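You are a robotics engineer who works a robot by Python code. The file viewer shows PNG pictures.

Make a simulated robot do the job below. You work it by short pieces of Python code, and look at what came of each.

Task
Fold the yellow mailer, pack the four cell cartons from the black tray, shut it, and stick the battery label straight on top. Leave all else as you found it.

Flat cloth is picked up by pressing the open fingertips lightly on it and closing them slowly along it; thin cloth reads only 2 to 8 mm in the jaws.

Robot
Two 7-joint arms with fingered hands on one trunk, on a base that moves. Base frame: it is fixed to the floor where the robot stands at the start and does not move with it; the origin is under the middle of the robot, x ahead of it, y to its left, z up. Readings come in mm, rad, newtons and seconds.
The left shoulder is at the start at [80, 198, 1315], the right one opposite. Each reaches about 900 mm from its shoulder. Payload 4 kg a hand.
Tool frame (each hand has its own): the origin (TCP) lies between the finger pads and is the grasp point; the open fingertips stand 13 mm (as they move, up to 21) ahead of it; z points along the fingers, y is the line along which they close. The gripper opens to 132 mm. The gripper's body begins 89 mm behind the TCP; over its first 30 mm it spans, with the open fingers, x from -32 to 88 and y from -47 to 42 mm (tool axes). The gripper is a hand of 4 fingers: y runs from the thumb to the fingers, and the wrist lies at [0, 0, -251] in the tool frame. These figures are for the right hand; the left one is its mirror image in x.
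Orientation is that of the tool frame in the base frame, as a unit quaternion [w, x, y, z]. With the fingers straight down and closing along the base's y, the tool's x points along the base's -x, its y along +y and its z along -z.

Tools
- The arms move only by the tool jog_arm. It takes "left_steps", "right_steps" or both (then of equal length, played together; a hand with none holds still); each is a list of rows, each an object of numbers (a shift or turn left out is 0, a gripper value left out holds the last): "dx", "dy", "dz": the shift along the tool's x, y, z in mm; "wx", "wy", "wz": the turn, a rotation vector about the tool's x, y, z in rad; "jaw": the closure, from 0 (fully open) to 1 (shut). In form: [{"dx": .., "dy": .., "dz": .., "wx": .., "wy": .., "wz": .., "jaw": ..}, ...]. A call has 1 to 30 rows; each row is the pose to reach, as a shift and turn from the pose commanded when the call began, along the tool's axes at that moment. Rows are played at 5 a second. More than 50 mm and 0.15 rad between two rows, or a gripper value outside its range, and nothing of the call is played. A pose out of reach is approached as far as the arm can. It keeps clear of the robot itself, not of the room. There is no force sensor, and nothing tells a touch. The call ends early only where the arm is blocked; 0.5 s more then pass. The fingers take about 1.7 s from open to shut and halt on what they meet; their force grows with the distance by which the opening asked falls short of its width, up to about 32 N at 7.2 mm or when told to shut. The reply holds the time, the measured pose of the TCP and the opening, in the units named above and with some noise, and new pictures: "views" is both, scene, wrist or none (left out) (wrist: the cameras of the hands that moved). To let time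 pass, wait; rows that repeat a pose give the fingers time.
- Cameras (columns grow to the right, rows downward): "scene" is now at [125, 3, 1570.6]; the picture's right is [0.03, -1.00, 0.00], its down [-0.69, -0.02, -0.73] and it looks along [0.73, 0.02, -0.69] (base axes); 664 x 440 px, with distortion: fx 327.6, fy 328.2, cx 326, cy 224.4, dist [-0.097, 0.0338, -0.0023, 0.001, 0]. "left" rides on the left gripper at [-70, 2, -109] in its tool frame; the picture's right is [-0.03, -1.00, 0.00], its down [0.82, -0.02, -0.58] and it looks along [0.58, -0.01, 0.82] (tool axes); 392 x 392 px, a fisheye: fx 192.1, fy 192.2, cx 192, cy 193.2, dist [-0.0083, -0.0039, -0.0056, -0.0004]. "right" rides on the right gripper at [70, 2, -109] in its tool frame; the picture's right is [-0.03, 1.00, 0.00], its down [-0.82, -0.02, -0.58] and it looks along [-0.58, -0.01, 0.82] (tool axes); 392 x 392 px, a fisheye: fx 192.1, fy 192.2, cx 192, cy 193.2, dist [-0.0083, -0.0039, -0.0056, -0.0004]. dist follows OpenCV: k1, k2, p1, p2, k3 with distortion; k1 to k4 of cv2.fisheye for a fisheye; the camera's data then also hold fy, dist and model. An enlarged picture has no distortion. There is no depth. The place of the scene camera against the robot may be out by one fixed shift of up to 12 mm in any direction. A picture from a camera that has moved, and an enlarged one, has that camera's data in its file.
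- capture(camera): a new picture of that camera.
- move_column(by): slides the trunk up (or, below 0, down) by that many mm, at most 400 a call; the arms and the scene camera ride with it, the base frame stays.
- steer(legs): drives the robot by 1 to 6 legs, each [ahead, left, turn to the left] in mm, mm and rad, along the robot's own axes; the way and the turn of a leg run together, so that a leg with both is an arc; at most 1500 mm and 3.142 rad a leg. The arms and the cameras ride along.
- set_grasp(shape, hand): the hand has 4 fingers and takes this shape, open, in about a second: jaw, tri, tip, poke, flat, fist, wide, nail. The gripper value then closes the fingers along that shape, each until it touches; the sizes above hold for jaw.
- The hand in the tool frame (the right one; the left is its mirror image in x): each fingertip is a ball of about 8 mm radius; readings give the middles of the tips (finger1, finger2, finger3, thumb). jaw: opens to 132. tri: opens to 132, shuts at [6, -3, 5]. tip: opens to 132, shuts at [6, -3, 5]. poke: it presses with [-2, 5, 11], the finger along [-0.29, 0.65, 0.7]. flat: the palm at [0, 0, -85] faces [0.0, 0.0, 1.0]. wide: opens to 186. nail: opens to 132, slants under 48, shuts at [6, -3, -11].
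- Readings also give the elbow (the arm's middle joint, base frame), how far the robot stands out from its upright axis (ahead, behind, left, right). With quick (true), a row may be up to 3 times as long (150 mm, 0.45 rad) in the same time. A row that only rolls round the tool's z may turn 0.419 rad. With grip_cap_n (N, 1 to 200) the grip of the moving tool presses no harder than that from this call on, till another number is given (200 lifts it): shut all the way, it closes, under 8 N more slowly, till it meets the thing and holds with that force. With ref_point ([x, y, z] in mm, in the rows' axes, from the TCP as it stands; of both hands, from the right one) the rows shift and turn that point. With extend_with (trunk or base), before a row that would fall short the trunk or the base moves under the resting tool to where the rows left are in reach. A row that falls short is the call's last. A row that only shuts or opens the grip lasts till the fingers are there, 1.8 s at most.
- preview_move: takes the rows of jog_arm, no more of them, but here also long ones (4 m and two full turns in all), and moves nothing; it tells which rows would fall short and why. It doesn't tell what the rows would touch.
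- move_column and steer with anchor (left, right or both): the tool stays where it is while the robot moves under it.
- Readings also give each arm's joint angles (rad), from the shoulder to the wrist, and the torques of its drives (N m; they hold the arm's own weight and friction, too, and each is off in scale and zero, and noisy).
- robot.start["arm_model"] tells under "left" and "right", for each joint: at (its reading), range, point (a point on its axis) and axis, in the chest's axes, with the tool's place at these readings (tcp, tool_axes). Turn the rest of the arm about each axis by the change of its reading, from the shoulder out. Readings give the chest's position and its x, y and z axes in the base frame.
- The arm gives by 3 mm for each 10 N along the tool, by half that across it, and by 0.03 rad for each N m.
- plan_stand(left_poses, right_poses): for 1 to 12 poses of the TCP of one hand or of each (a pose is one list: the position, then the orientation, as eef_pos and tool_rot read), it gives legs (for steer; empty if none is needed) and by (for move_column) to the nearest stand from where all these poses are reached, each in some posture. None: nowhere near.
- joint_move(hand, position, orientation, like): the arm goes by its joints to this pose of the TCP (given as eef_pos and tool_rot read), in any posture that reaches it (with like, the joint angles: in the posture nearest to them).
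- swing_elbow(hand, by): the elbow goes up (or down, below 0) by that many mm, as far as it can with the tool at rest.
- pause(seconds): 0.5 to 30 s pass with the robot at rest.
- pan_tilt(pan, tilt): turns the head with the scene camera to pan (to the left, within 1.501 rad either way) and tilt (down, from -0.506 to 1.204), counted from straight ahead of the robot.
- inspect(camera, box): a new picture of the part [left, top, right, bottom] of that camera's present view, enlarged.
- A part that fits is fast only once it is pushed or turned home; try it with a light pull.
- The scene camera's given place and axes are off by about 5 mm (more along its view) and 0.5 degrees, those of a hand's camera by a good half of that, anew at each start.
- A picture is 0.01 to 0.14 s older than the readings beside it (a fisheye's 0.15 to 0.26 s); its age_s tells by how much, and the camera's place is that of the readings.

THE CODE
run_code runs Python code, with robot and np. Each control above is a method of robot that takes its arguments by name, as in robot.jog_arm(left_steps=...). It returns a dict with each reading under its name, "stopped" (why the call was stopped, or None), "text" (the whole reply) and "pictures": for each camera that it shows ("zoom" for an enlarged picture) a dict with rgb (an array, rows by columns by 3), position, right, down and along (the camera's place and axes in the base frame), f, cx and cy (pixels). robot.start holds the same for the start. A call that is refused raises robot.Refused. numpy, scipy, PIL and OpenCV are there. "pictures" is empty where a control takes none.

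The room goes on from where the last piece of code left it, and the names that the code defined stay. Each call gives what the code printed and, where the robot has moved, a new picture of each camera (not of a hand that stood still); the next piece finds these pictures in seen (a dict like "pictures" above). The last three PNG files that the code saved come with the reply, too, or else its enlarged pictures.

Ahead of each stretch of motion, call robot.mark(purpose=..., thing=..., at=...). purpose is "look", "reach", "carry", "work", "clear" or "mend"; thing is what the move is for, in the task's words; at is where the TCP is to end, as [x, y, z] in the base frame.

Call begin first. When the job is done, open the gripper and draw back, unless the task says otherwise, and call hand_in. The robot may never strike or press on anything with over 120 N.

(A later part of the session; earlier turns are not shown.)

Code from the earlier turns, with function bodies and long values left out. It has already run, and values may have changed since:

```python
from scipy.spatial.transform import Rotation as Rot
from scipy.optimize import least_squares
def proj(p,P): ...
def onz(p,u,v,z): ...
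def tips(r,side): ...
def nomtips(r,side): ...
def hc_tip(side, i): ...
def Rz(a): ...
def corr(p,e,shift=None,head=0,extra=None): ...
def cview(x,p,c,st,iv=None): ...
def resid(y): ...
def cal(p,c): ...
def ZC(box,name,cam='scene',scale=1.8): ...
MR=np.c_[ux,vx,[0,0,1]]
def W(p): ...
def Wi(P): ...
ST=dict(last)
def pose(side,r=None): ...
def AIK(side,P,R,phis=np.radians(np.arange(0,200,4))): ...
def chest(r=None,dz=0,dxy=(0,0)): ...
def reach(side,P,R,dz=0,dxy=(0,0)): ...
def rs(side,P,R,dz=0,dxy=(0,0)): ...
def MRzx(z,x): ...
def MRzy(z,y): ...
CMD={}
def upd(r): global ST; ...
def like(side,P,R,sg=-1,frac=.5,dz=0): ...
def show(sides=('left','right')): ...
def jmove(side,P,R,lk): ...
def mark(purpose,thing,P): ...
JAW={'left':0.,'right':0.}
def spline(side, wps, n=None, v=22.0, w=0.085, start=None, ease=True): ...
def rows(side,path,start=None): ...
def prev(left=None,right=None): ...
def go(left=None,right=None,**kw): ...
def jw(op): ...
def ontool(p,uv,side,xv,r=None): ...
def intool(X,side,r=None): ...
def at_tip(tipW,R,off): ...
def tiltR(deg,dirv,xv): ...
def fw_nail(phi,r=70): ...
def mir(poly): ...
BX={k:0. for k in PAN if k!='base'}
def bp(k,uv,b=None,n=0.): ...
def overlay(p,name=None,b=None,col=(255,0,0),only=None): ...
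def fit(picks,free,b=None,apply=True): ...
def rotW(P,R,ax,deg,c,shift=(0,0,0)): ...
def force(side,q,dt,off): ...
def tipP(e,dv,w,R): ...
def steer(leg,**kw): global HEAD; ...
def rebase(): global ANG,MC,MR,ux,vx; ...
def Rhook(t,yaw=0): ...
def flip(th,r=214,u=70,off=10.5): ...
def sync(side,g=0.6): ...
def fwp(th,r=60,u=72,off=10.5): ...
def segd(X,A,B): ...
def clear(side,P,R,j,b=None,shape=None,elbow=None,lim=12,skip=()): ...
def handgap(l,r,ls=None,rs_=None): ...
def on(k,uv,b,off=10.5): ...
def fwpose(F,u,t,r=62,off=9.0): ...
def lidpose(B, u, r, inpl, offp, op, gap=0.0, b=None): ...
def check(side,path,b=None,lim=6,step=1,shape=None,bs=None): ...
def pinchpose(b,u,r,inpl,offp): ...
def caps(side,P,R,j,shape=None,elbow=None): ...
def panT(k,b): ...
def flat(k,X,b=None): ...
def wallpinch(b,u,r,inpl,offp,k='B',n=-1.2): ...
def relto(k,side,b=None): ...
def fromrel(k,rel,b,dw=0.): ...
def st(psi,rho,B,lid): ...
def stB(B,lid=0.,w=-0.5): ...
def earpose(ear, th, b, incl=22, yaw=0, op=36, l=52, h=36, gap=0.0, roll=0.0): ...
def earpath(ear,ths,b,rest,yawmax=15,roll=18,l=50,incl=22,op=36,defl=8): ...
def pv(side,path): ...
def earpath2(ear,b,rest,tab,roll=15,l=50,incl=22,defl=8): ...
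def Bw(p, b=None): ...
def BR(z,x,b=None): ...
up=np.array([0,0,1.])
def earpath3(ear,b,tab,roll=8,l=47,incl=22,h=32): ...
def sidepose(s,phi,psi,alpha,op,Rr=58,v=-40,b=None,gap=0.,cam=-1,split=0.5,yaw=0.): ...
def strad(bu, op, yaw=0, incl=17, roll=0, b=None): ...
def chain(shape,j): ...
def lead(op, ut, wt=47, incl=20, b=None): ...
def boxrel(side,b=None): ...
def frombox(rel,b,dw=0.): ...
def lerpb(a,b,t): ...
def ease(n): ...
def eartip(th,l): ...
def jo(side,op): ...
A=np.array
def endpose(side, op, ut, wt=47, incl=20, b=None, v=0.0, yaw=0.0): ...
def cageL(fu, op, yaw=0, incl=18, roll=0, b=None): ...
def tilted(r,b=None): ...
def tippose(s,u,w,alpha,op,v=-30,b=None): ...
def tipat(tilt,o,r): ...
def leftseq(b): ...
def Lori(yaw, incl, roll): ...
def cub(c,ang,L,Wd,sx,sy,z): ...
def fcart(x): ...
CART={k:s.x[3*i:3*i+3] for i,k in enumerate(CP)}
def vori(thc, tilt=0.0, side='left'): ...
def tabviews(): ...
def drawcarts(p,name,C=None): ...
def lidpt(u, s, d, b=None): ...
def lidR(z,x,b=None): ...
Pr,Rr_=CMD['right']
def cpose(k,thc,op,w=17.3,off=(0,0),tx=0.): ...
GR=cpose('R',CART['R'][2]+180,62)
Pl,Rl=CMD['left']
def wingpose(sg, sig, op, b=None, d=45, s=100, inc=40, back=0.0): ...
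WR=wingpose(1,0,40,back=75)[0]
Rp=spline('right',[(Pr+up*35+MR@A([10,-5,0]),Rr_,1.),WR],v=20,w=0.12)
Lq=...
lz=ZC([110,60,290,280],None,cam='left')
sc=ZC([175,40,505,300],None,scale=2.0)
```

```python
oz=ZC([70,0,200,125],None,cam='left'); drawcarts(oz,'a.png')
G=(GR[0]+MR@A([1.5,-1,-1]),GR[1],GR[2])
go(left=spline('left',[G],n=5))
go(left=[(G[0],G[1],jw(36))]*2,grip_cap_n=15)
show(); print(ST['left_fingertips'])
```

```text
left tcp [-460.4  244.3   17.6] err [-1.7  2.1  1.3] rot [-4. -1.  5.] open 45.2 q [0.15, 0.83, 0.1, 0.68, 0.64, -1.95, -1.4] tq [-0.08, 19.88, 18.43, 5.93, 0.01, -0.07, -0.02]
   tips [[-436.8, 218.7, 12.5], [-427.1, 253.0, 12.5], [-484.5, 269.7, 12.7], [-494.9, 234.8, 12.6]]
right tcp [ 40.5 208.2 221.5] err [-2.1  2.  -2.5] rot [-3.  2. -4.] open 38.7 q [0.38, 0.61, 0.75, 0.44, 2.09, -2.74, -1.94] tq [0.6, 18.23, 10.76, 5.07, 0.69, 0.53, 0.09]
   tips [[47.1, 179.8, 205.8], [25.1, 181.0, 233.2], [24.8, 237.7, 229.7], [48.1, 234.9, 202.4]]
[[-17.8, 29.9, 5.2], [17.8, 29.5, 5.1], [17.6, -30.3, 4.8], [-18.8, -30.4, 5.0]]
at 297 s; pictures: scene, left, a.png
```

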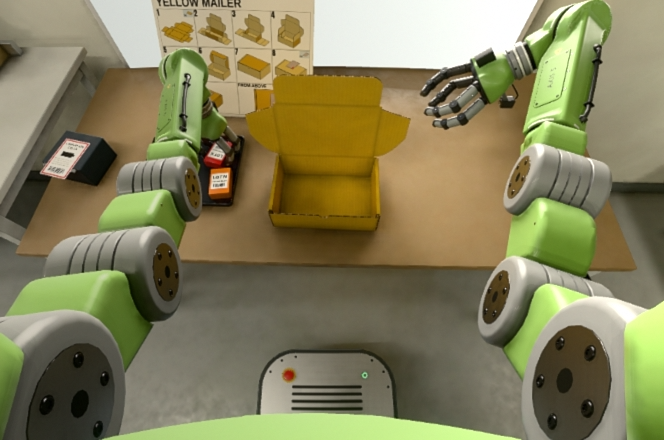

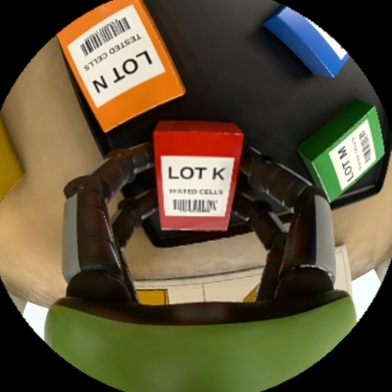

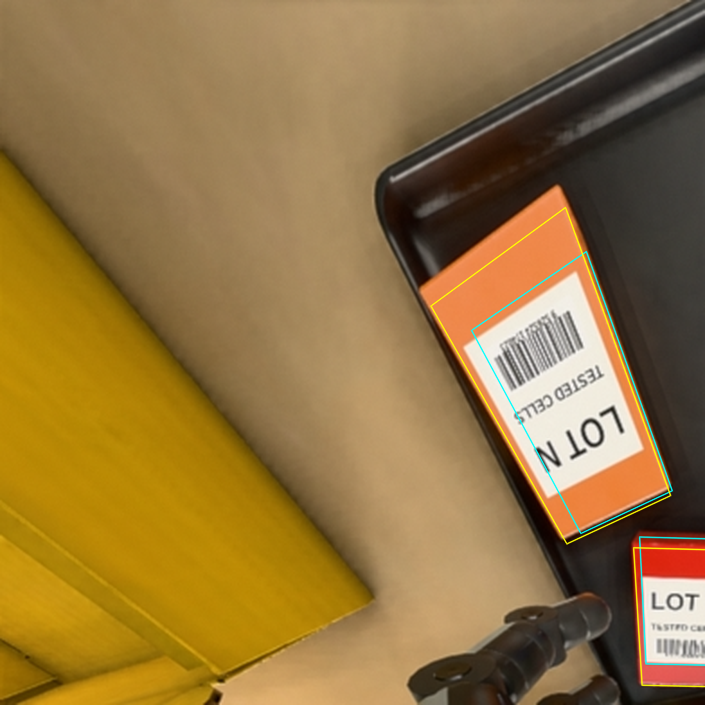

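```python
tq0=A(ST['left_joint torques'])
def ppose(u,v,thc,w=17.6,tx=0.):
    R=vori(thc+BX['yaw'])@Rot.from_rotvec([np.radians(tx),0,0]).as_matrix(); return (Bw((u,v,w-5.3))-R[:,2]*5.3,R)
PL=ppose(43,-12,180); j=JAW['left']; P,R=CMD['left']
Lq=spline('left',[(P+up*42,R,j),(W((-415,170,108)),vori(230),j),(Bw((-120,-8,114)),vori(195),j),(PL[0]+up*75,PL[1],j),(PL[0]+up*12,PL[1],j)],v=30,w=0.12)
print(len(Lq),pv('left',Lq)); check('left',Lq,lim=10)
mark('carry','red cell carton',PL[0])
go(left=Lq); show()
lz=ZC([90,30,310,290],None,cam='left'); overlay(lz,'a.png')
```

```text
21 every row is in reach
left tcp [-133.1  107.    28.2] err [-2.   2.6 -1.4] rot [4. 1. 0.] open 45.2 q [-0.5, 0.3, 0.46, 1.11, 0.88, -2.37, -1.78] tq [-0.41, 15.15, 17.54, 6.19, -0.03, -0.04, -0.01]
   tips [[-151.0, 77.2, 22.9], [-115.4, 77.5, 23.0], [-115.5, 137.3, 23.5], [-151.9, 137.5, 23.3]]
right tcp [ 41.7 208.9 221.2] err [-0.9  2.7 -2.8] rot [-4.  4. -2.] open 38.7 q [0.38, 0.61, 0.75, 0.44, 2.09, -2.74, -1.95] tq [0.76, 18.97, 10.09, 4.94, 0.7, 0.52, 0.05]
   tips [[48.3, 180.5, 205.5], [26.3, 181.7, 232.9], [25.9, 238.4, 229.4], [49.2, 235.6, 202.0]]
at 302 s; pictures: scene, left, a.png
```

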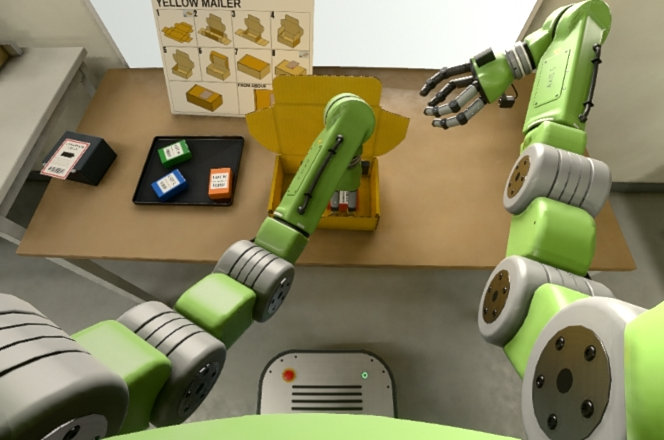

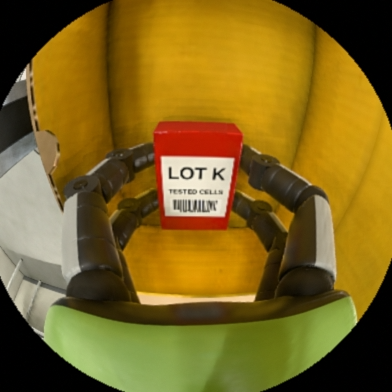

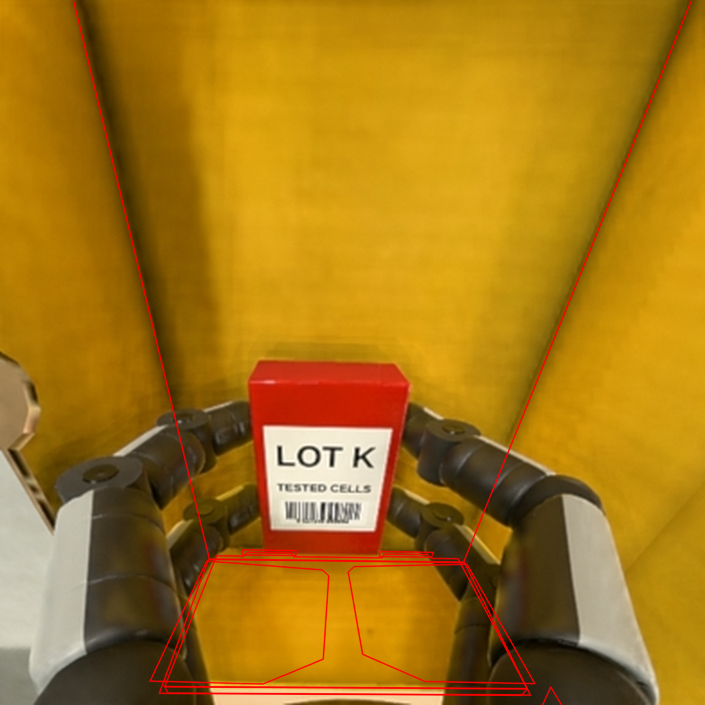

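```python
tz3=ZC([130,125,250,215],None,scale=2.0); drawcarts(tz3,'a.png')
P=PL[0]+MR@A([1,-2,0.3]); R=PL[1]
go(left=[(P+up*5,R,j),(P,R,j)])
print('set',Wi(pose('left')[0]))
GB=cpose('B',CART['B'][2]+180,60,off=(5,0))
mark('clear','red cell carton',P+up*85)
go(left=[(P,R,jw(58))]); print(ST['left_gripper_width'])
Lq=spline('left',[(P+up*55,R,None),(Bw((10,-10,102)),R,None),(Bw((-130,-5,112)),vori(190),None),(W((-500,135,100)),vori(212),jw(60)),(GB[0]+up*42,GB[1],GB[2])],v=32,w=0.12)
print(len(Lq),pv('left',Lq)); check('left',Lq,lim=6)
mark('reach','blue cell carton',GB[0])
go(left=Lq); show()
lz=ZC([110,40,290,260],None,cam='left'); drawcarts(lz,'b.png')
```

```text
set [-131.4  104.7   17.1]
57.2
19 every row is in reach
left tcp [-567.6  146.3   59.7] err [ 0.1 -1.1  0.4] rot [ 2. -1. -4.] open 59.8 q [0.38, 0.4, 0.51, 0.97, 0.91, -2.4, -1.94] tq [-0.47, 16.23, 17.94, 5.8, -0.01, -0.03, -0.03]
   tips [[-557.4, 106.4, 53.8], [-529.0, 129.1, 54.9], [-578.2, 186.7, 54.7], [-606.7, 163.2, 55.0]]
right tcp [ 40.2 209.3 221.6] err [-2.4  3.  -2.4] rot [-4. -1. -5.] open 38.7 q [0.38, 0.61, 0.75, 0.44, 2.09, -2.74, -1.95] tq [0.53, 18.35, 10.62, 5.25, 0.71, 0.51, 0.11]
   tips [[46.8, 180.8, 205.9], [24.7, 182.1, 233.3], [24.5, 238.8, 229.7], [47.9, 235.9, 202.5]]
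at 309 s; pictures: scene, left, a.png, b.png
```

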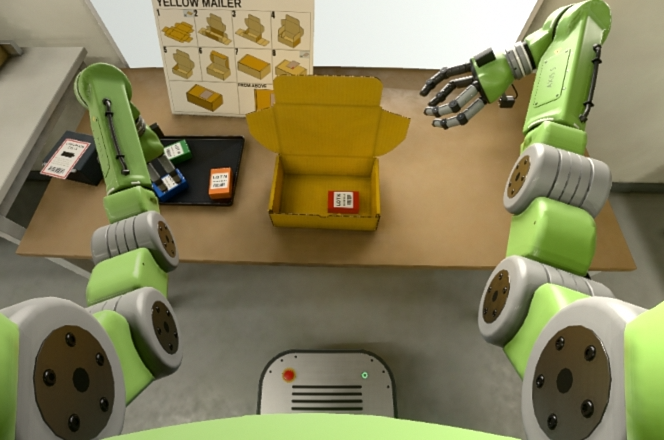

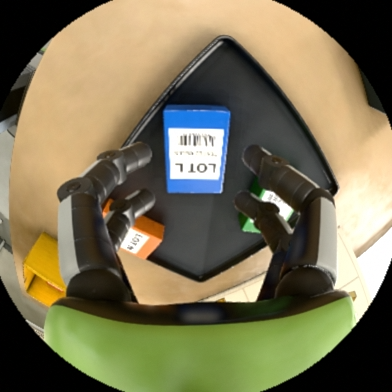

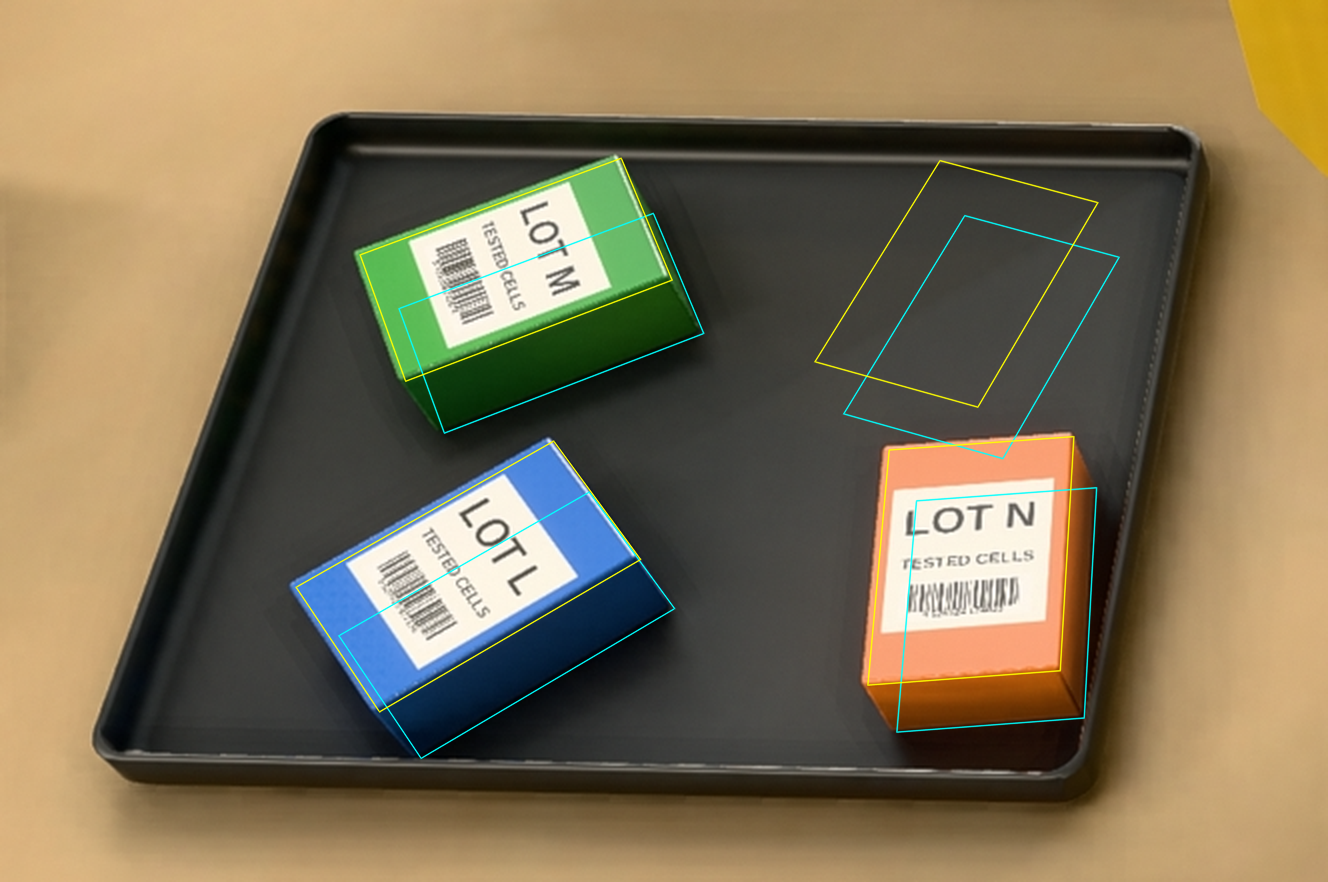

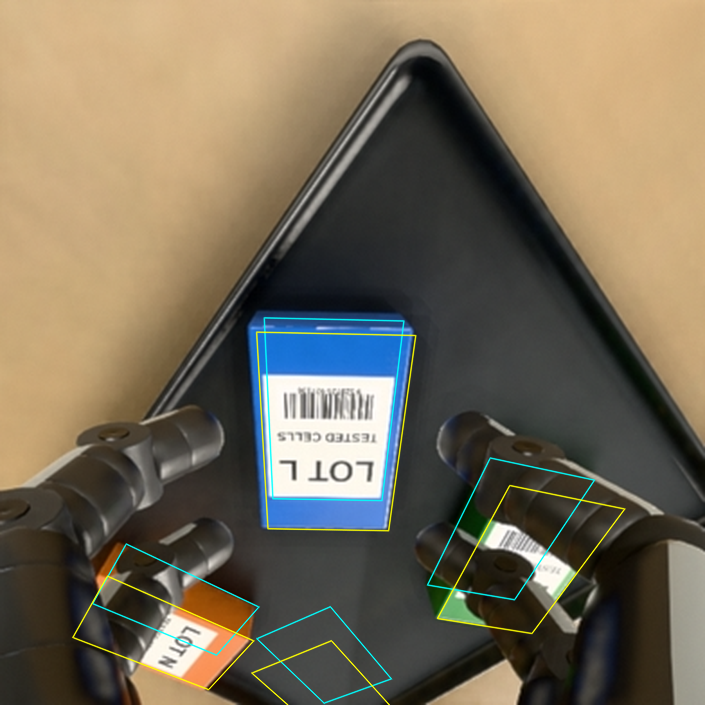

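```python
G=(GB[0]+MR@A([1.2,0.6,-0.3]),GB[1],GB[2])
go(left=spline('left',[G],n=5))
go(left=[(G[0],G[1],jw(36))]*2,grip_cap_n=15)
print(Wi(pose('left')[0]),ST['left_gripper_width'],ST['left_fingertips']); tq0=A(ST['left_joint torques'])
assert 42<ST['left_gripper_width']<50
PL=ppose(-42+5,-13,180); j=JAW['left']; P,R=CMD['left']
Lq=spline('left',[(P+up*40,R,j),(W((-480,128,100)),vori(205),j),(Bw((-125,-10,114)),vori(185),j),(PL[0]+up*80,PL[1],j),(PL[0]+up*12,PL[1],j)],v=30,w=0.12)
print(len(Lq),pv('left',Lq)); check('left',Lq,lim=8)
mark('carry','blue cell carton',PL[0])
go(left=Lq); show()
lz=ZC([90,30,310,290],None,cam='left'); overlay(lz,'a.png')
```

```text
[-567.8  147.7   17.8] 46.2 [[-18.3, 29.4, 5.6], [17.9, 30.4, 5.2], [18.0, -30.1, 5.1], [-19.0, -29.8, 5.3]]
19 every row is in reach
left tcp [-212.3  104.9   29.1] err [-1.2  1.3 -0.5] rot [-2.  3.  5.] open 45.9 q [-0.35, 0.08, 0.72, 1.07, 0.9, -2.38, -1.92] tq [0.18, 13.5, 17.72, 6.14, 0.05, -0.02, -0.07]
   tips [[-230.6, 75.4, 23.6], [-194.4, 74.5, 23.9], [-194.4, 135.0, 23.9], [-231.4, 134.6, 23.8]]
right tcp [ 41.7 208.1 220.9] err [-0.8  1.9 -3.1] rot [-4.  3. -4.] open 38.7 q [0.38, 0.62, 0.74, 0.44, 2.09, -2.74, -1.95] tq [0.44, 18.42, 10.36, 4.88, 0.72, 0.52, 0.09]
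   tips [[48.3, 179.6, 205.2], [26.3, 180.9, 232.7], [26.0, 237.6, 229.1], [49.3, 234.7, 201.7]]
at 317 s; pictures: scene, left, a.png
```

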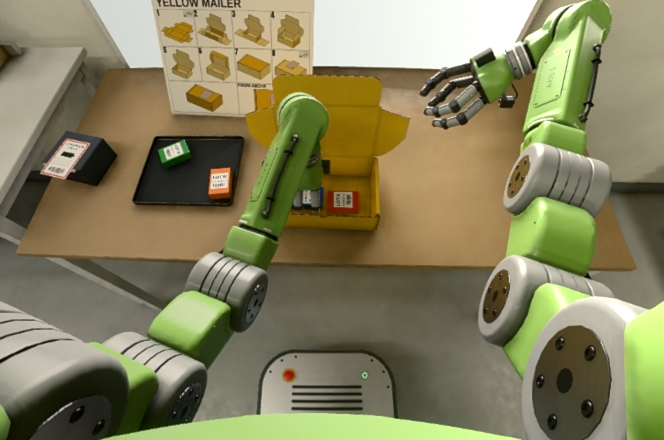

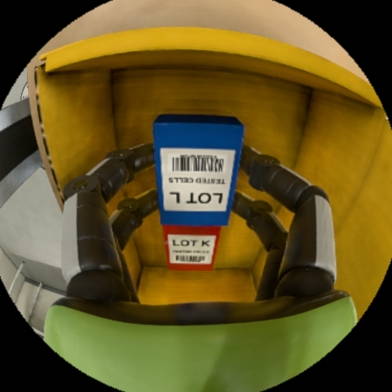

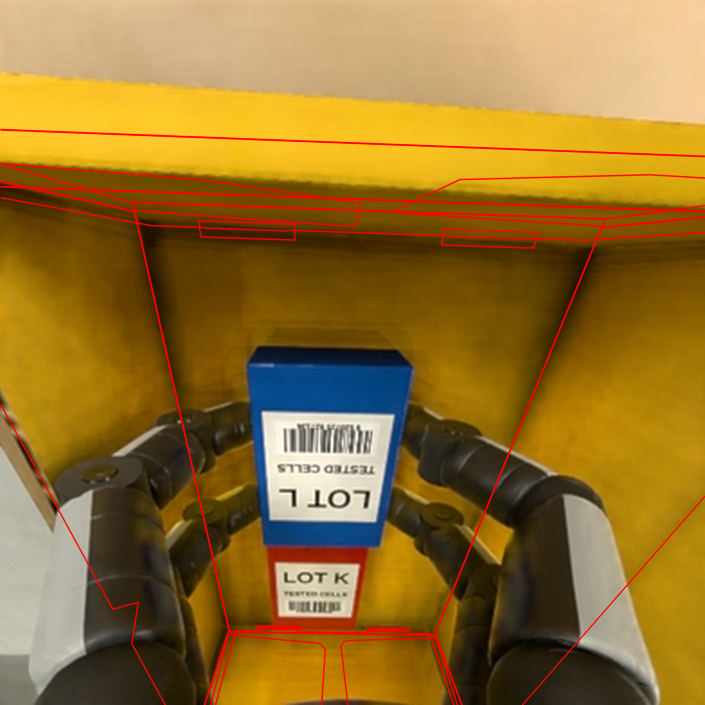

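```python
def gori(thc,ty=0.,tx=0.): return vori(thc,ty)@Rot.from_rotvec([np.radians(tx),0,0]).as_matrix()
def cpose(k,thc,op,w=12.3,off=(0,0),ty=0.,tx=0.):
    c=CART[k]; R=gori(thc,ty,tx)
    return (W(A([c[0],c[1],w])+Rz(np.radians(c[2]))@A([*off,0]))-R[:,2]*5.3,R,jw(op))
def ppose(u,v,thc,w=12.3,ty=0.,tx=0.):
    R=gori(thc+BX['yaw'],ty,tx); return (Bw((u,v,w))-R[:,2]*5.3,R)
P=PL[0]+MR@A([1,-1,0.]); R=PL[1]
go(left=[(P+up*5,R,j),(P,R,j)])
print('set',Wi(pose('left')[0]))
GG=cpose('G',CART['G'][2]+270,86,w=13.5,ty=6,tx=-3)
mark('clear','blue cell carton',P+up*85)
go(left=[(P,R,jw(58))]); print(ST['left_gripper_width'])
Lq=spline('left',[(P+up*55,R,None),(Bw((-60,-12,103)),R,None),(Bw((-170,-5,112)),vori(205),jw(66)),(W((-510,190,100)),vori(265,4),jw(86)),(GG[0]+up*42,GG[1],GG[2])],v=32,w=0.13)
print(len(Lq),pv('left',Lq)); check('left',Lq,lim=6)
mark('reach','green cell carton',GG[0])
go(left=Lq); show()
lz=ZC([100,40,300,260],None,cam='left'); drawcarts(lz,'b.png')
bz=ZC([260,150,390,240],None,scale=2.0); overlay(bz,'a.png')
for u,tx in((50,-3),(-50,3)): print(clear('left',*ppose(u,39.5,270,13.5,6,tx),jw(77),lim=9))
```

```text
set [-210.7  104.1   17.1]
56.9
22 every row is in reach
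left tcp [-584.4  245.    61.5] err [-0.8  0.5  0.7] rot [-5.  3.  6.] open 82.7 q [0.36, 0.76, 0.46, 0.38, 0.6, -1.79, -0.89] tq [0.62, 20.11, 18.83, 6.23, 0.07, 0.32, -0.08]
   tips [[-531.9, 254.3, 56.9], [-549.2, 285.5, 60.5], [-636.6, 237.2, 55.5], [-620.6, 204.1, 52.0]]
right tcp [ 40.1 209.5 221.1] err [-2.5  3.3 -2.9] rot [-4.  1. -2.] open 38.7 q [0.38, 0.61, 0.72, 0.48, 2.1, -2.75, -1.94] tq [0.52, 18.47, 10.42, 4.71, 0.76, 0.46, 0.14]
   tips [[46.7, 181.1, 205.4], [24.7, 182.3, 232.8], [24.3, 239.0, 229.2], [47.6, 236.2, 201.9]]
{'base:tip-': 1, 'lid:block': 5, 'eBR:tip+': 7, 'eBR:mid+': 5, 'oR:mid+': 9, 'sR:prox+': 5, 'iR:tip+': 2, 'iR:mid+': 0, 'table:tip-': 4}
{'base:tip+': 2, 'lid:block': 5, 'eBL:tip-': 9, 'eBL:mid-': 7, 'oL:mid-': 9, 'sL:prox-': 5, 'iL:tip-': 2, 'iL:mid-': 0, 'table:tip+': 4}
at 323 s; pictures: scene, left, b.png, a.png
```

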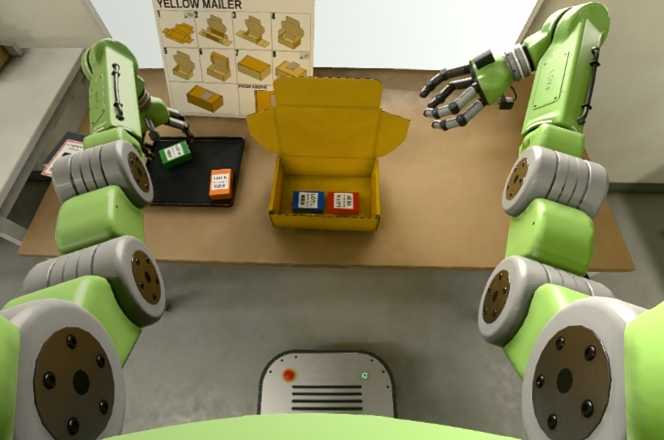

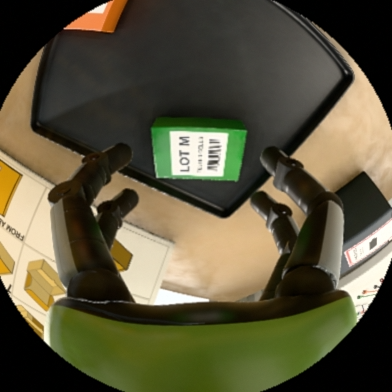

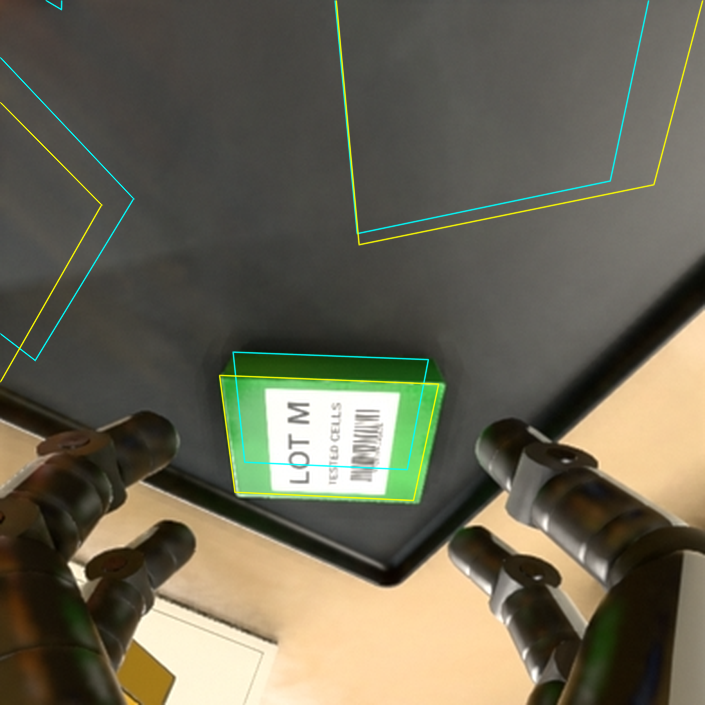

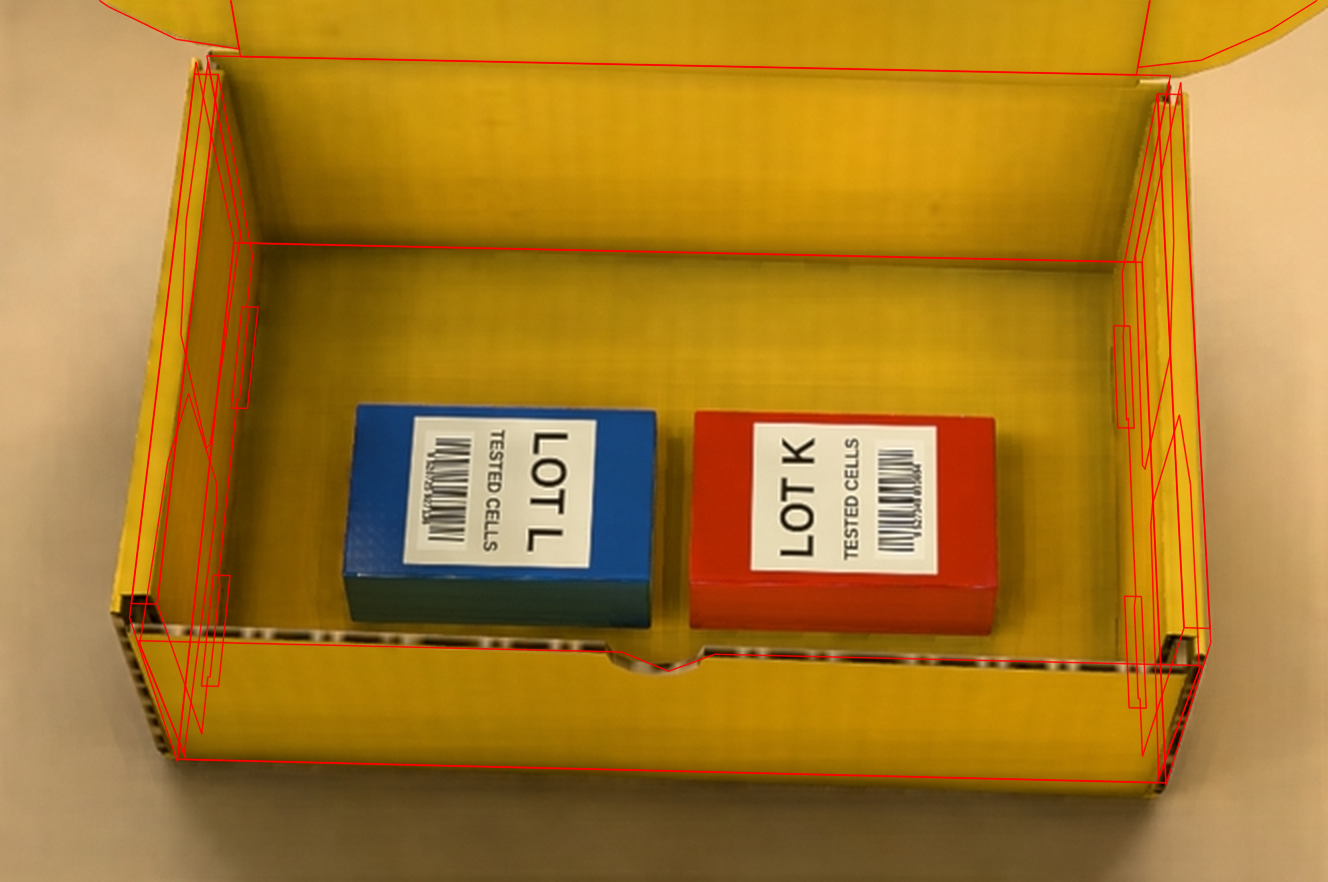

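```python
fit([(bz,'F',(-118.3,-149),(128,628)),(bz,'F',(118.3,-149),(1199,669)),(bz,'oL',(-120.5,-77),(168,754)),(bz,'oR',(120.5,-77),(1160,794)),(bz,'B',(-118.3,149),(209,54)),(bz,'B',(118.3,149),(1168,78)),(bz,'F',(0,-138.7),(662,670)),(bz,'oL',(-194.5,-77.6),(114,611)),(bz,'oR',(194.5,-77.6),(1203,654)),(bz,'oL',(-194.5,77.6),(194,59)),(bz,'oR',(194.5,77.6),(1186,90))],['u','v','yaw','F','B','oL','oR'])
overlay(bz,'a.png')
for nm,px in [('B',[(358,405),(657,411),(651,583),(344,574)]),('R',[(694,411),(995,417),(999,589),(690,582)])]:
    print(nm,[np.round(flat('base',onz(bz,*p,743+23.5))[:2],1).tolist() for p in px])
print('inner wall feet',[np.round(flat('base',onz(bz,*p,744))[:2],1).tolist() for p in [(262,255),(226,625),(1112,272),(1120,650)]])
```

```text
{'u': -174.7, 'v': 115.8, 'yaw': -1.0, 'F': 86.4, 'B': 86.0, 'oL': 88.9, 'oR': 89.7} res [3, 2, -7, 0, 2, 3, -1, -1, 1, -4, 4, 3, -2, -2, 2, 2, 2, -2, -2, -1, -2, 0]
B [[-80.0, 11.1], [-5.2, 12.4], [-4.5, -36.8], [-79.1, -37.4]]
R [[4.0, 12.7], [79.0, 14.0], [79.9, -35.1], [5.0, -36.2]]
inner wall feet [[-112.8, 71.0], [-110.5, -40.5], [111.9, 74.7], [111.8, -38.5]]
at 323 s; pictures: a.png
```

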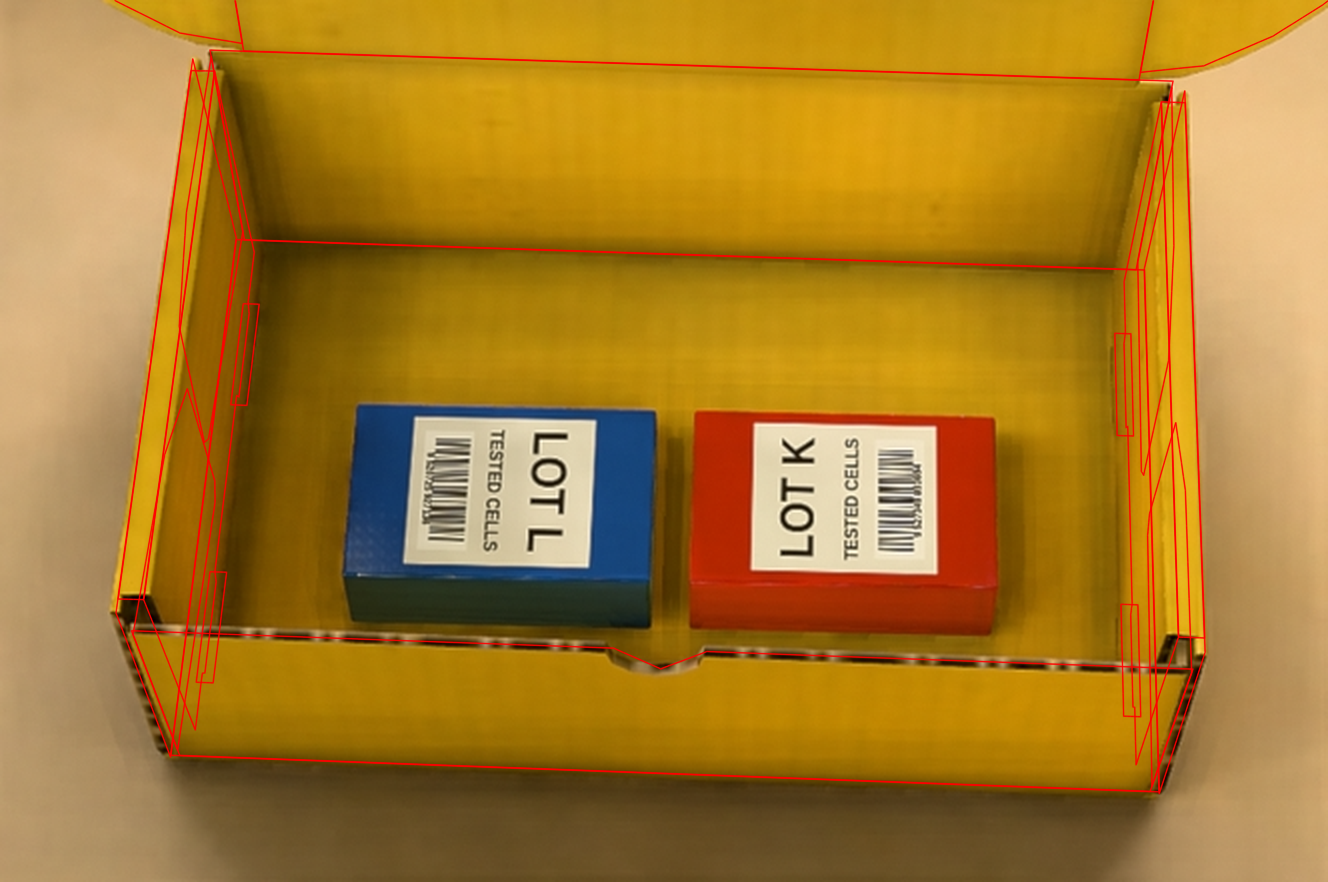

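```python
BX['sL']=91.1; BX['iL']=88.8; BX['sR']=90.3; BX['iR']=88.8
G=(GG[0]+MR@A([-0.5,0.3,0.]),GG[1],GG[2])
go(left=spline('left',[G],n=5))
go(left=[(G[0],G[1],jw(62))]*2,grip_cap_n=15)
print(Wi(pose('left')[0]),ST['left_gripper_width'],ST['left_fingertips'],Wi(tips(ST,'left')).round(1).tolist())
assert 67<ST['left_gripper_width']<78
PL=ppose(48,41.5,270,13.5,6,-3); j=JAW['left']; P,R=CMD['left']
RL=PL[1]
Lq=spline('left',[(P+up*45,R,j),(W((-470,160,105)),gori(285,6,-3),j),(Bw((-120,5,118)),RL,j),(Bw((20,12,112)),RL,j),(PL[0]+up*85+MR@A([-6,-12,0]),RL,j),(PL[0]+up*35+MR@A([-3,-2,0]),RL,j)],v=30,w=0.12)
print(len(Lq),pv('left',Lq)); check('left',Lq,lim=6)
mark('carry','green cell carton',PL[0])
go(left=Lq); show()
lz=ZC([60,30,340,290],None,cam='left'); overlay(lz,'a.png')
```

```text
[-585.2  245.5   19.1] 69.1 [[-17.3, 41.6, 5.2], [18.2, 41.8, 5.1], [18.3, -43.1, 5.2], [-19.2, -42.8, 4.1]] [[-540.5, 251.1, 14.2], [-557.5, 282.0, 18.2], [-631.8, 241.2, 13.7], [-613.4, 208.7, 10.7]]
23 every row is in reach
left tcp [-131.4  155.    53.7] err [-2.1  1.1 -0.1] rot [ 1. -1.  5.] open 68.9 q [-0.46, 0.19, 1.0, 0.55, 0.66, -1.99, -0.49] tq [-0.26, 15.79, 19.33, 6.46, 0.05, 0.12, -0.04]
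   tips [[-89.8, 137.6, 48.9], [-89.2, 172.9, 52.8], [-174.0, 174.5, 48.2], [-174.2, 137.1, 45.3]]
right tcp [ 43.2 209.4 220.3] err [ 0.6  3.2 -3.7] rot [-4.  4. -2.] open 38.7 q [0.38, 0.62, 0.74, 0.46, 2.11, -2.76, -1.92] tq [0.44, 18.21, 10.63, 4.85, 0.71, 0.5, 0.12]
   tips [[49.8, 181.0, 204.6], [27.8, 182.2, 232.0], [27.4, 238.9, 228.5], [50.7, 236.1, 201.1]]
at 332 s; pictures: scene, left, a.png
```

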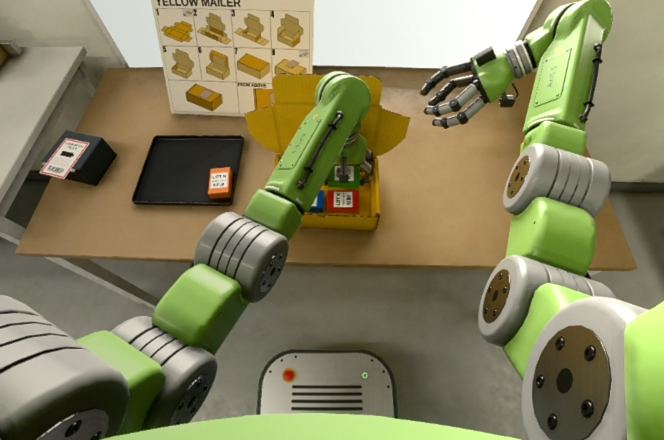

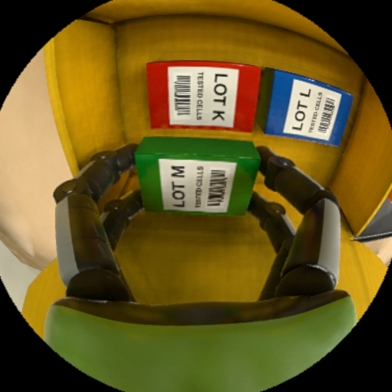

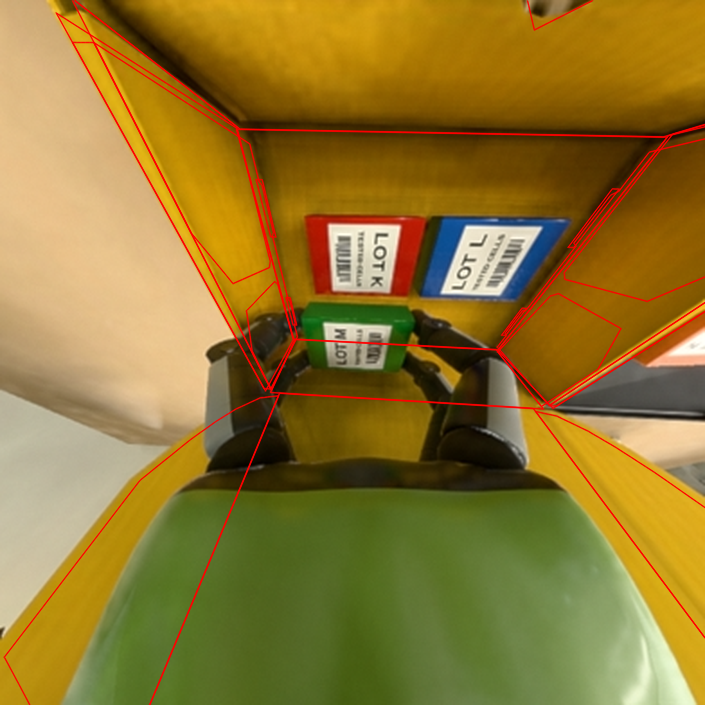

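```python
lz=ZC([120,100,280,230],'a.png',cam='left')
```

```text
at 332 s; pictures: a.png
```

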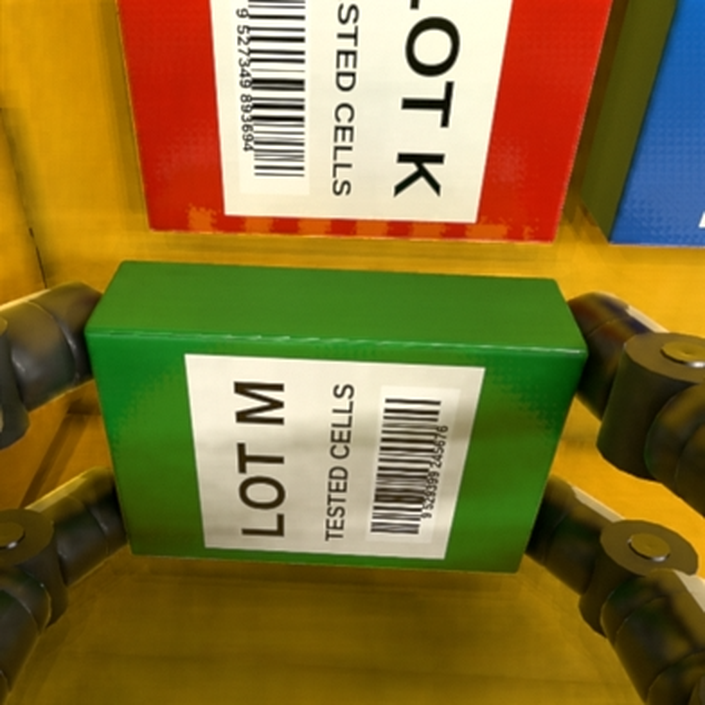

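```python
def fitcart(p,picks,z0,b=None):
    # picks: (sx,sy,top,px) in the box frame; returns centre u,v, angle, bottom height
    def f(x): return np.concatenate([proj(p,Bw(A([x[0],x[1],x[3]+t*23.6])+Rz(np.radians(x[2]))@A([sx*75/2,sy*49/2,0])))[0]-px for sx,sy,t,px in picks])
    s=least_squares(f,[0,30,0,z0]); return s.x.round(1),s.fun.round()
print(fitcart(lz,[(1,-1,0,(123,261)),(-1,-1,0,(556,280)),(1,-1,1,(85,331)),(-1,-1,1,(587,353)),(1,1,1,(131,555)),(-1,1,1,(519,574))],35))
print('red back edge',[np.round(flat('base',onz(lz,*p,743+23.6))[:2],1).tolist() for p in [(150,231),(555,241),(610,243)]], 'tcp',flat('base',pose('left')[0]).round(1))
```

```text
(array([43.5, 36. ,  0.2, 36.8]), array([ 0.,  2., -0.,  1., -1., -1.,  1., -1.,  1., -1., -0.,  1.]))
red back edge [[79.3, 11.3], [4.1, 9.7], [-5.9, 9.7]] tcp [42.6 39.9 53.7]
at 332 s; pictures: none, as the robot has not moved
```

```python
P0_,R=CMD['left']; Qb=MR@Rz(np.radians(BX['yaw']))
P=P0_+Qb@A([4.5,3.0,-35.0])
go(left=[(P0_+Qb@A([2,3,-9]),R,j),(P0_+Qb@A([3.5,3,-20]),R,j),(P+up*5,R,j),(P,R,j)])
print('set',flat('base',pose('left')[0]).round(1))
mark('clear','green cell carton',P+up*85)
P1=P+Qb@A([-2,0,0])
go(left=[(P1,R,jw(81))]*2); print(ST['left_gripper_width'],ST['left_fingertips'])
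GO=cpose('O',CART['O'][2]+90,83,w=13.5,ty=6,tx=3)
print(np.round(MR.T@GO[1],2),Wi(GO[0]))
Lq=spline('left',[(P1+Qb@A([-3,-1,35]),R,None),(Bw((25,15,104)),R,None),(Bw((-120,5,114)),gori(235,6,0),None),(W((-415,140,100)),gori(195,6,3),jw(83)),(GO[0]+up*42,GO[1],GO[2])],v=32,w=0.13)
print(len(Lq),pv('left',Lq)); check('left',Lq,lim=5)
mark('reach','orange cell carton',GO[0])
go(left=Lq); show()
lz=ZC([90,50,310,270],None,cam='left'); drawcarts(lz,'b.png',{'O':CART['O']})
bz=ZC([260,150,390,240],None,scale=2.0); overlay(bz,'a.png')
```

```text
set [49.1 44.1 18.3]
75.7 [[-18.2, 44.8, 5.5], [18.1, 44.6, 4.6], [19.0, -45.6, 5.5], [-18.6, -47.4, 5.0]]
[[ 1.   0.1  0.1]
 [ 0.1 -1.   0.1]
 [ 0.1 -0.1 -1. ]] [-440.8  151.6   18.8]
17 every row is in reach
   left 0 {'iR:tip+': 4, 'iR:mid+': 2}
left tcp [-443.3  153.3   57.8] err [-2.6  1.7 -3. ] rot [-2.  3. -1.] open 81.1 q [0.2, 0.12, 0.86, 0.9, 0.97, -2.33, -2.36] tq [-0.24, 14.77, 18.39, 6.06, 0.17, 0.09, 0.0]
   tips [[-456.0, 102.9, 47.9], [-419.5, 106.9, 52.9], [-430.2, 204.7, 57.3], [-467.3, 199.6, 53.0]]
right tcp [ 41.9 208.6 222.6] err [-0.7  2.3 -1.4] rot [-5.  1. -3.] open 38.7 q [0.38, 0.62, 0.74, 0.46, 2.12, -2.76, -1.92] tq [0.74, 18.58, 10.55, 4.86, 0.76, 0.5, 0.11]
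   tips [[48.5, 180.1, 206.9], [26.4, 181.4, 234.3], [26.2, 238.1, 230.7], [49.5, 235.2, 203.4]]
at 338 s; pictures: scene, left, b.png, a.png
```

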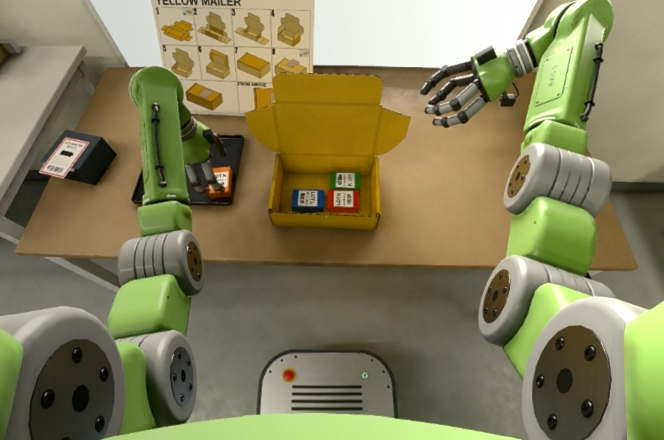

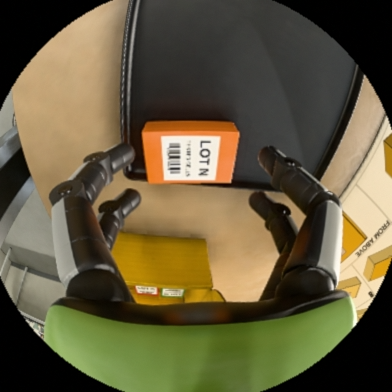

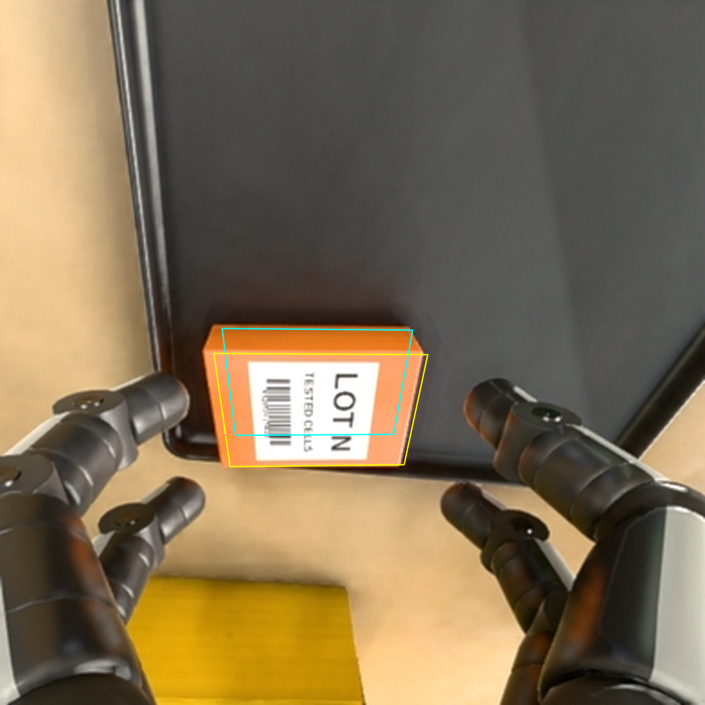

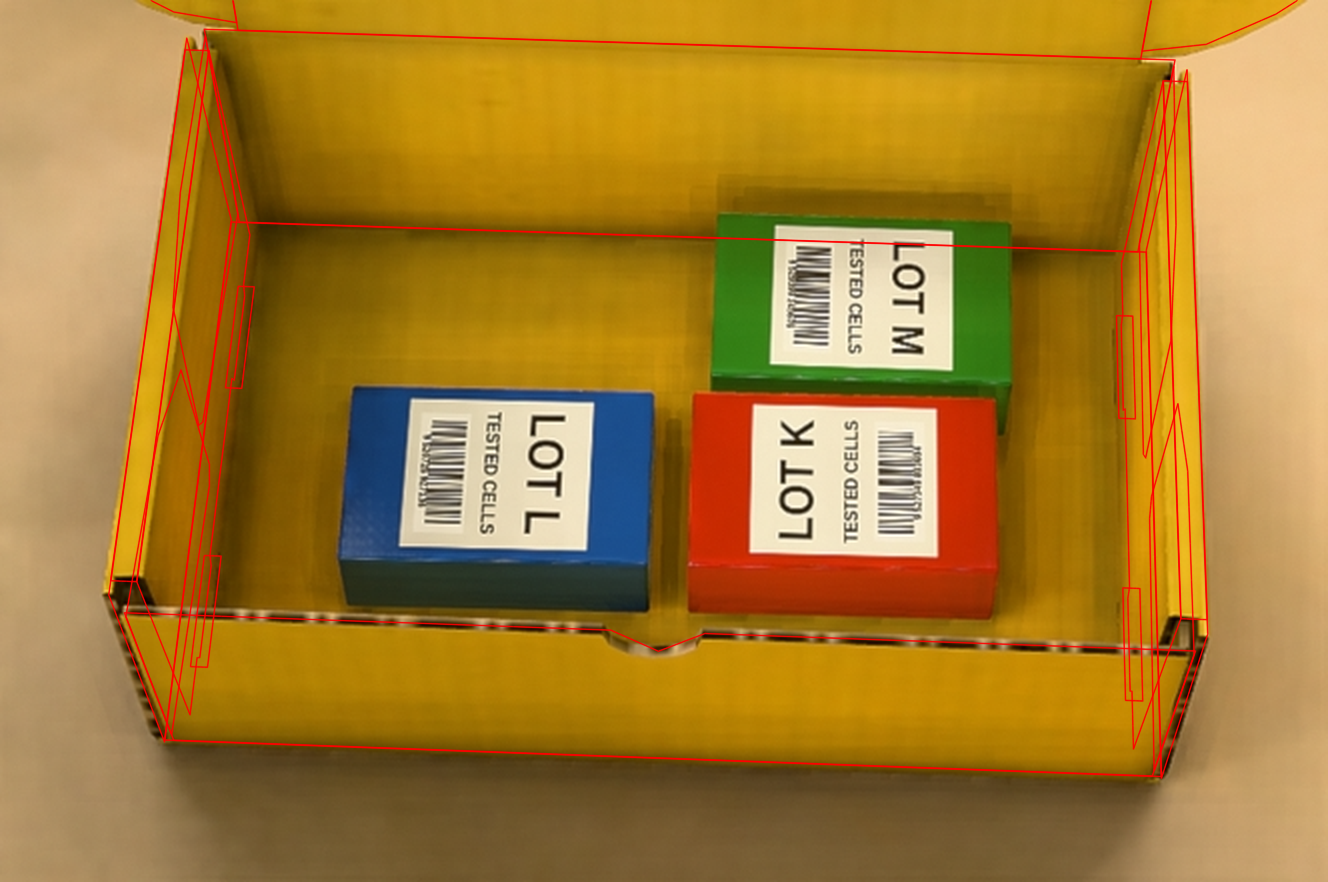

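```python
lz2=ZC([105,70,245,200],'a.png',cam='left')
print('G',[np.round(flat('base',onz(bz,*p,743+23.6))[:2],1).tolist() for p in [(718,213),(1011,222),(1012,384),(711,376)]])
```

```text
G [[8.4, 67.3], [83.0, 67.4], [83.0, 18.5], [8.4, 17.9]]
at 338 s; pictures: a.png
```

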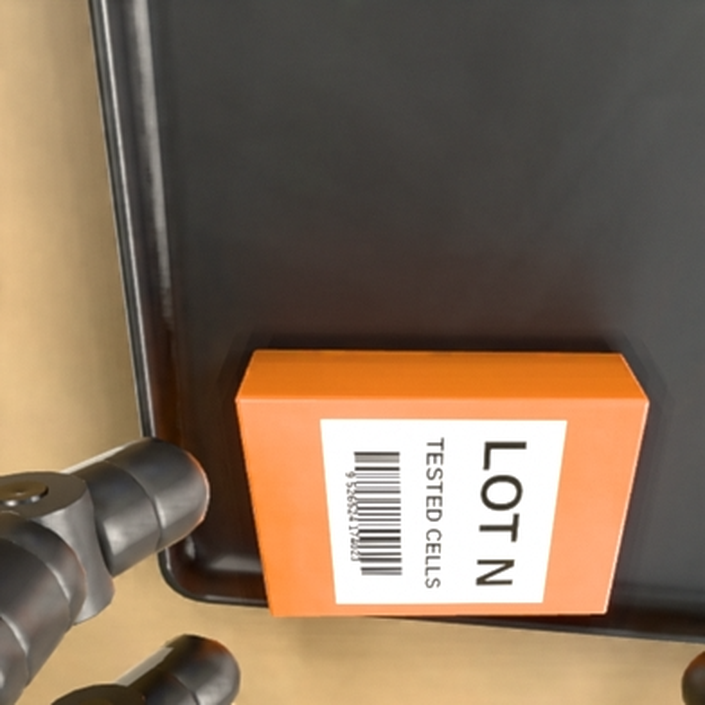

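```python
pk=[(-1,1,0,(254,349)),(1,1,0,(622,353)),(-1,1,1,(236,399)),(1,1,1,(649,402)),(-1,-1,1,(272,616)),(1,-1,1,(607,612))]
s=least_squares(lambda x:np.concatenate([proj(lz2,cub(x[:2],x[2],75,49,sx,sy,x[3]+t*x[4]))[0]-px for sx,sy,t,px in pk]),[-440,152,96,0,23]); print(s.x.round(1),s.fun.round()); Ofit=s.x
for z in (10,13,16):
    print(z,'hand: outer',[Wi(onz(lz2,*p,743+z))[:2].round(1).tolist() for p in [(90,20),(135,400),(190,600),(690,642)]],'inner',[Wi(onz(lz2,*p,743+z))[:2].round(1).tolist() for p in [(106,20),(148,400)]],
      'scene',[Wi(onz(tz3,*p,743+z))[:2].round(1).tolist() for p in [(900,768),(500,760),(1110,590)]])
print('floor edge',[Wi(onz(lz2,*p,743))[:2].round(1).tolist() for p in [(160,20),(190,400)]])
```

```text
[-441.2  149.4   96.4    0.4   24.3] [ 1.  1. -1. -0.  0.  0.  1. -1. -1. -0. -0. -0.]
10 hand: outer [[-510.5, 88.1], [-452.3, 87.5], [-403.6, 94.1], [-402.4, 220.4]] inner [[-510.8, 90.4], [-452.6, 89.9]] scene [[-453.2, 95.6], [-557.1, 95.6], [-407.4, 151.4]]
13 hand: outer [[-510.7, 89.0], [-453.7, 88.3], [-406.0, 94.9], [-404.8, 218.7]] inner [[-511.0, 91.3], [-454.0, 90.8]] scene [[-451.9, 93.9], [-555.3, 93.8], [-406.4, 149.4]]
16 hand: outer [[-510.9, 89.9], [-455.1, 89.2], [-408.3, 95.7], [-407.2, 216.9]] inner [[-511.2, 92.1], [-455.4, 91.6]] scene [[-450.6, 92.1], [-553.6, 92.1], [-405.3, 147.5]]
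floor edge [[-511.3, 95.9], [-449.1, 95.7]]
at 338 s; pictures: none, as the robot has not moved
```

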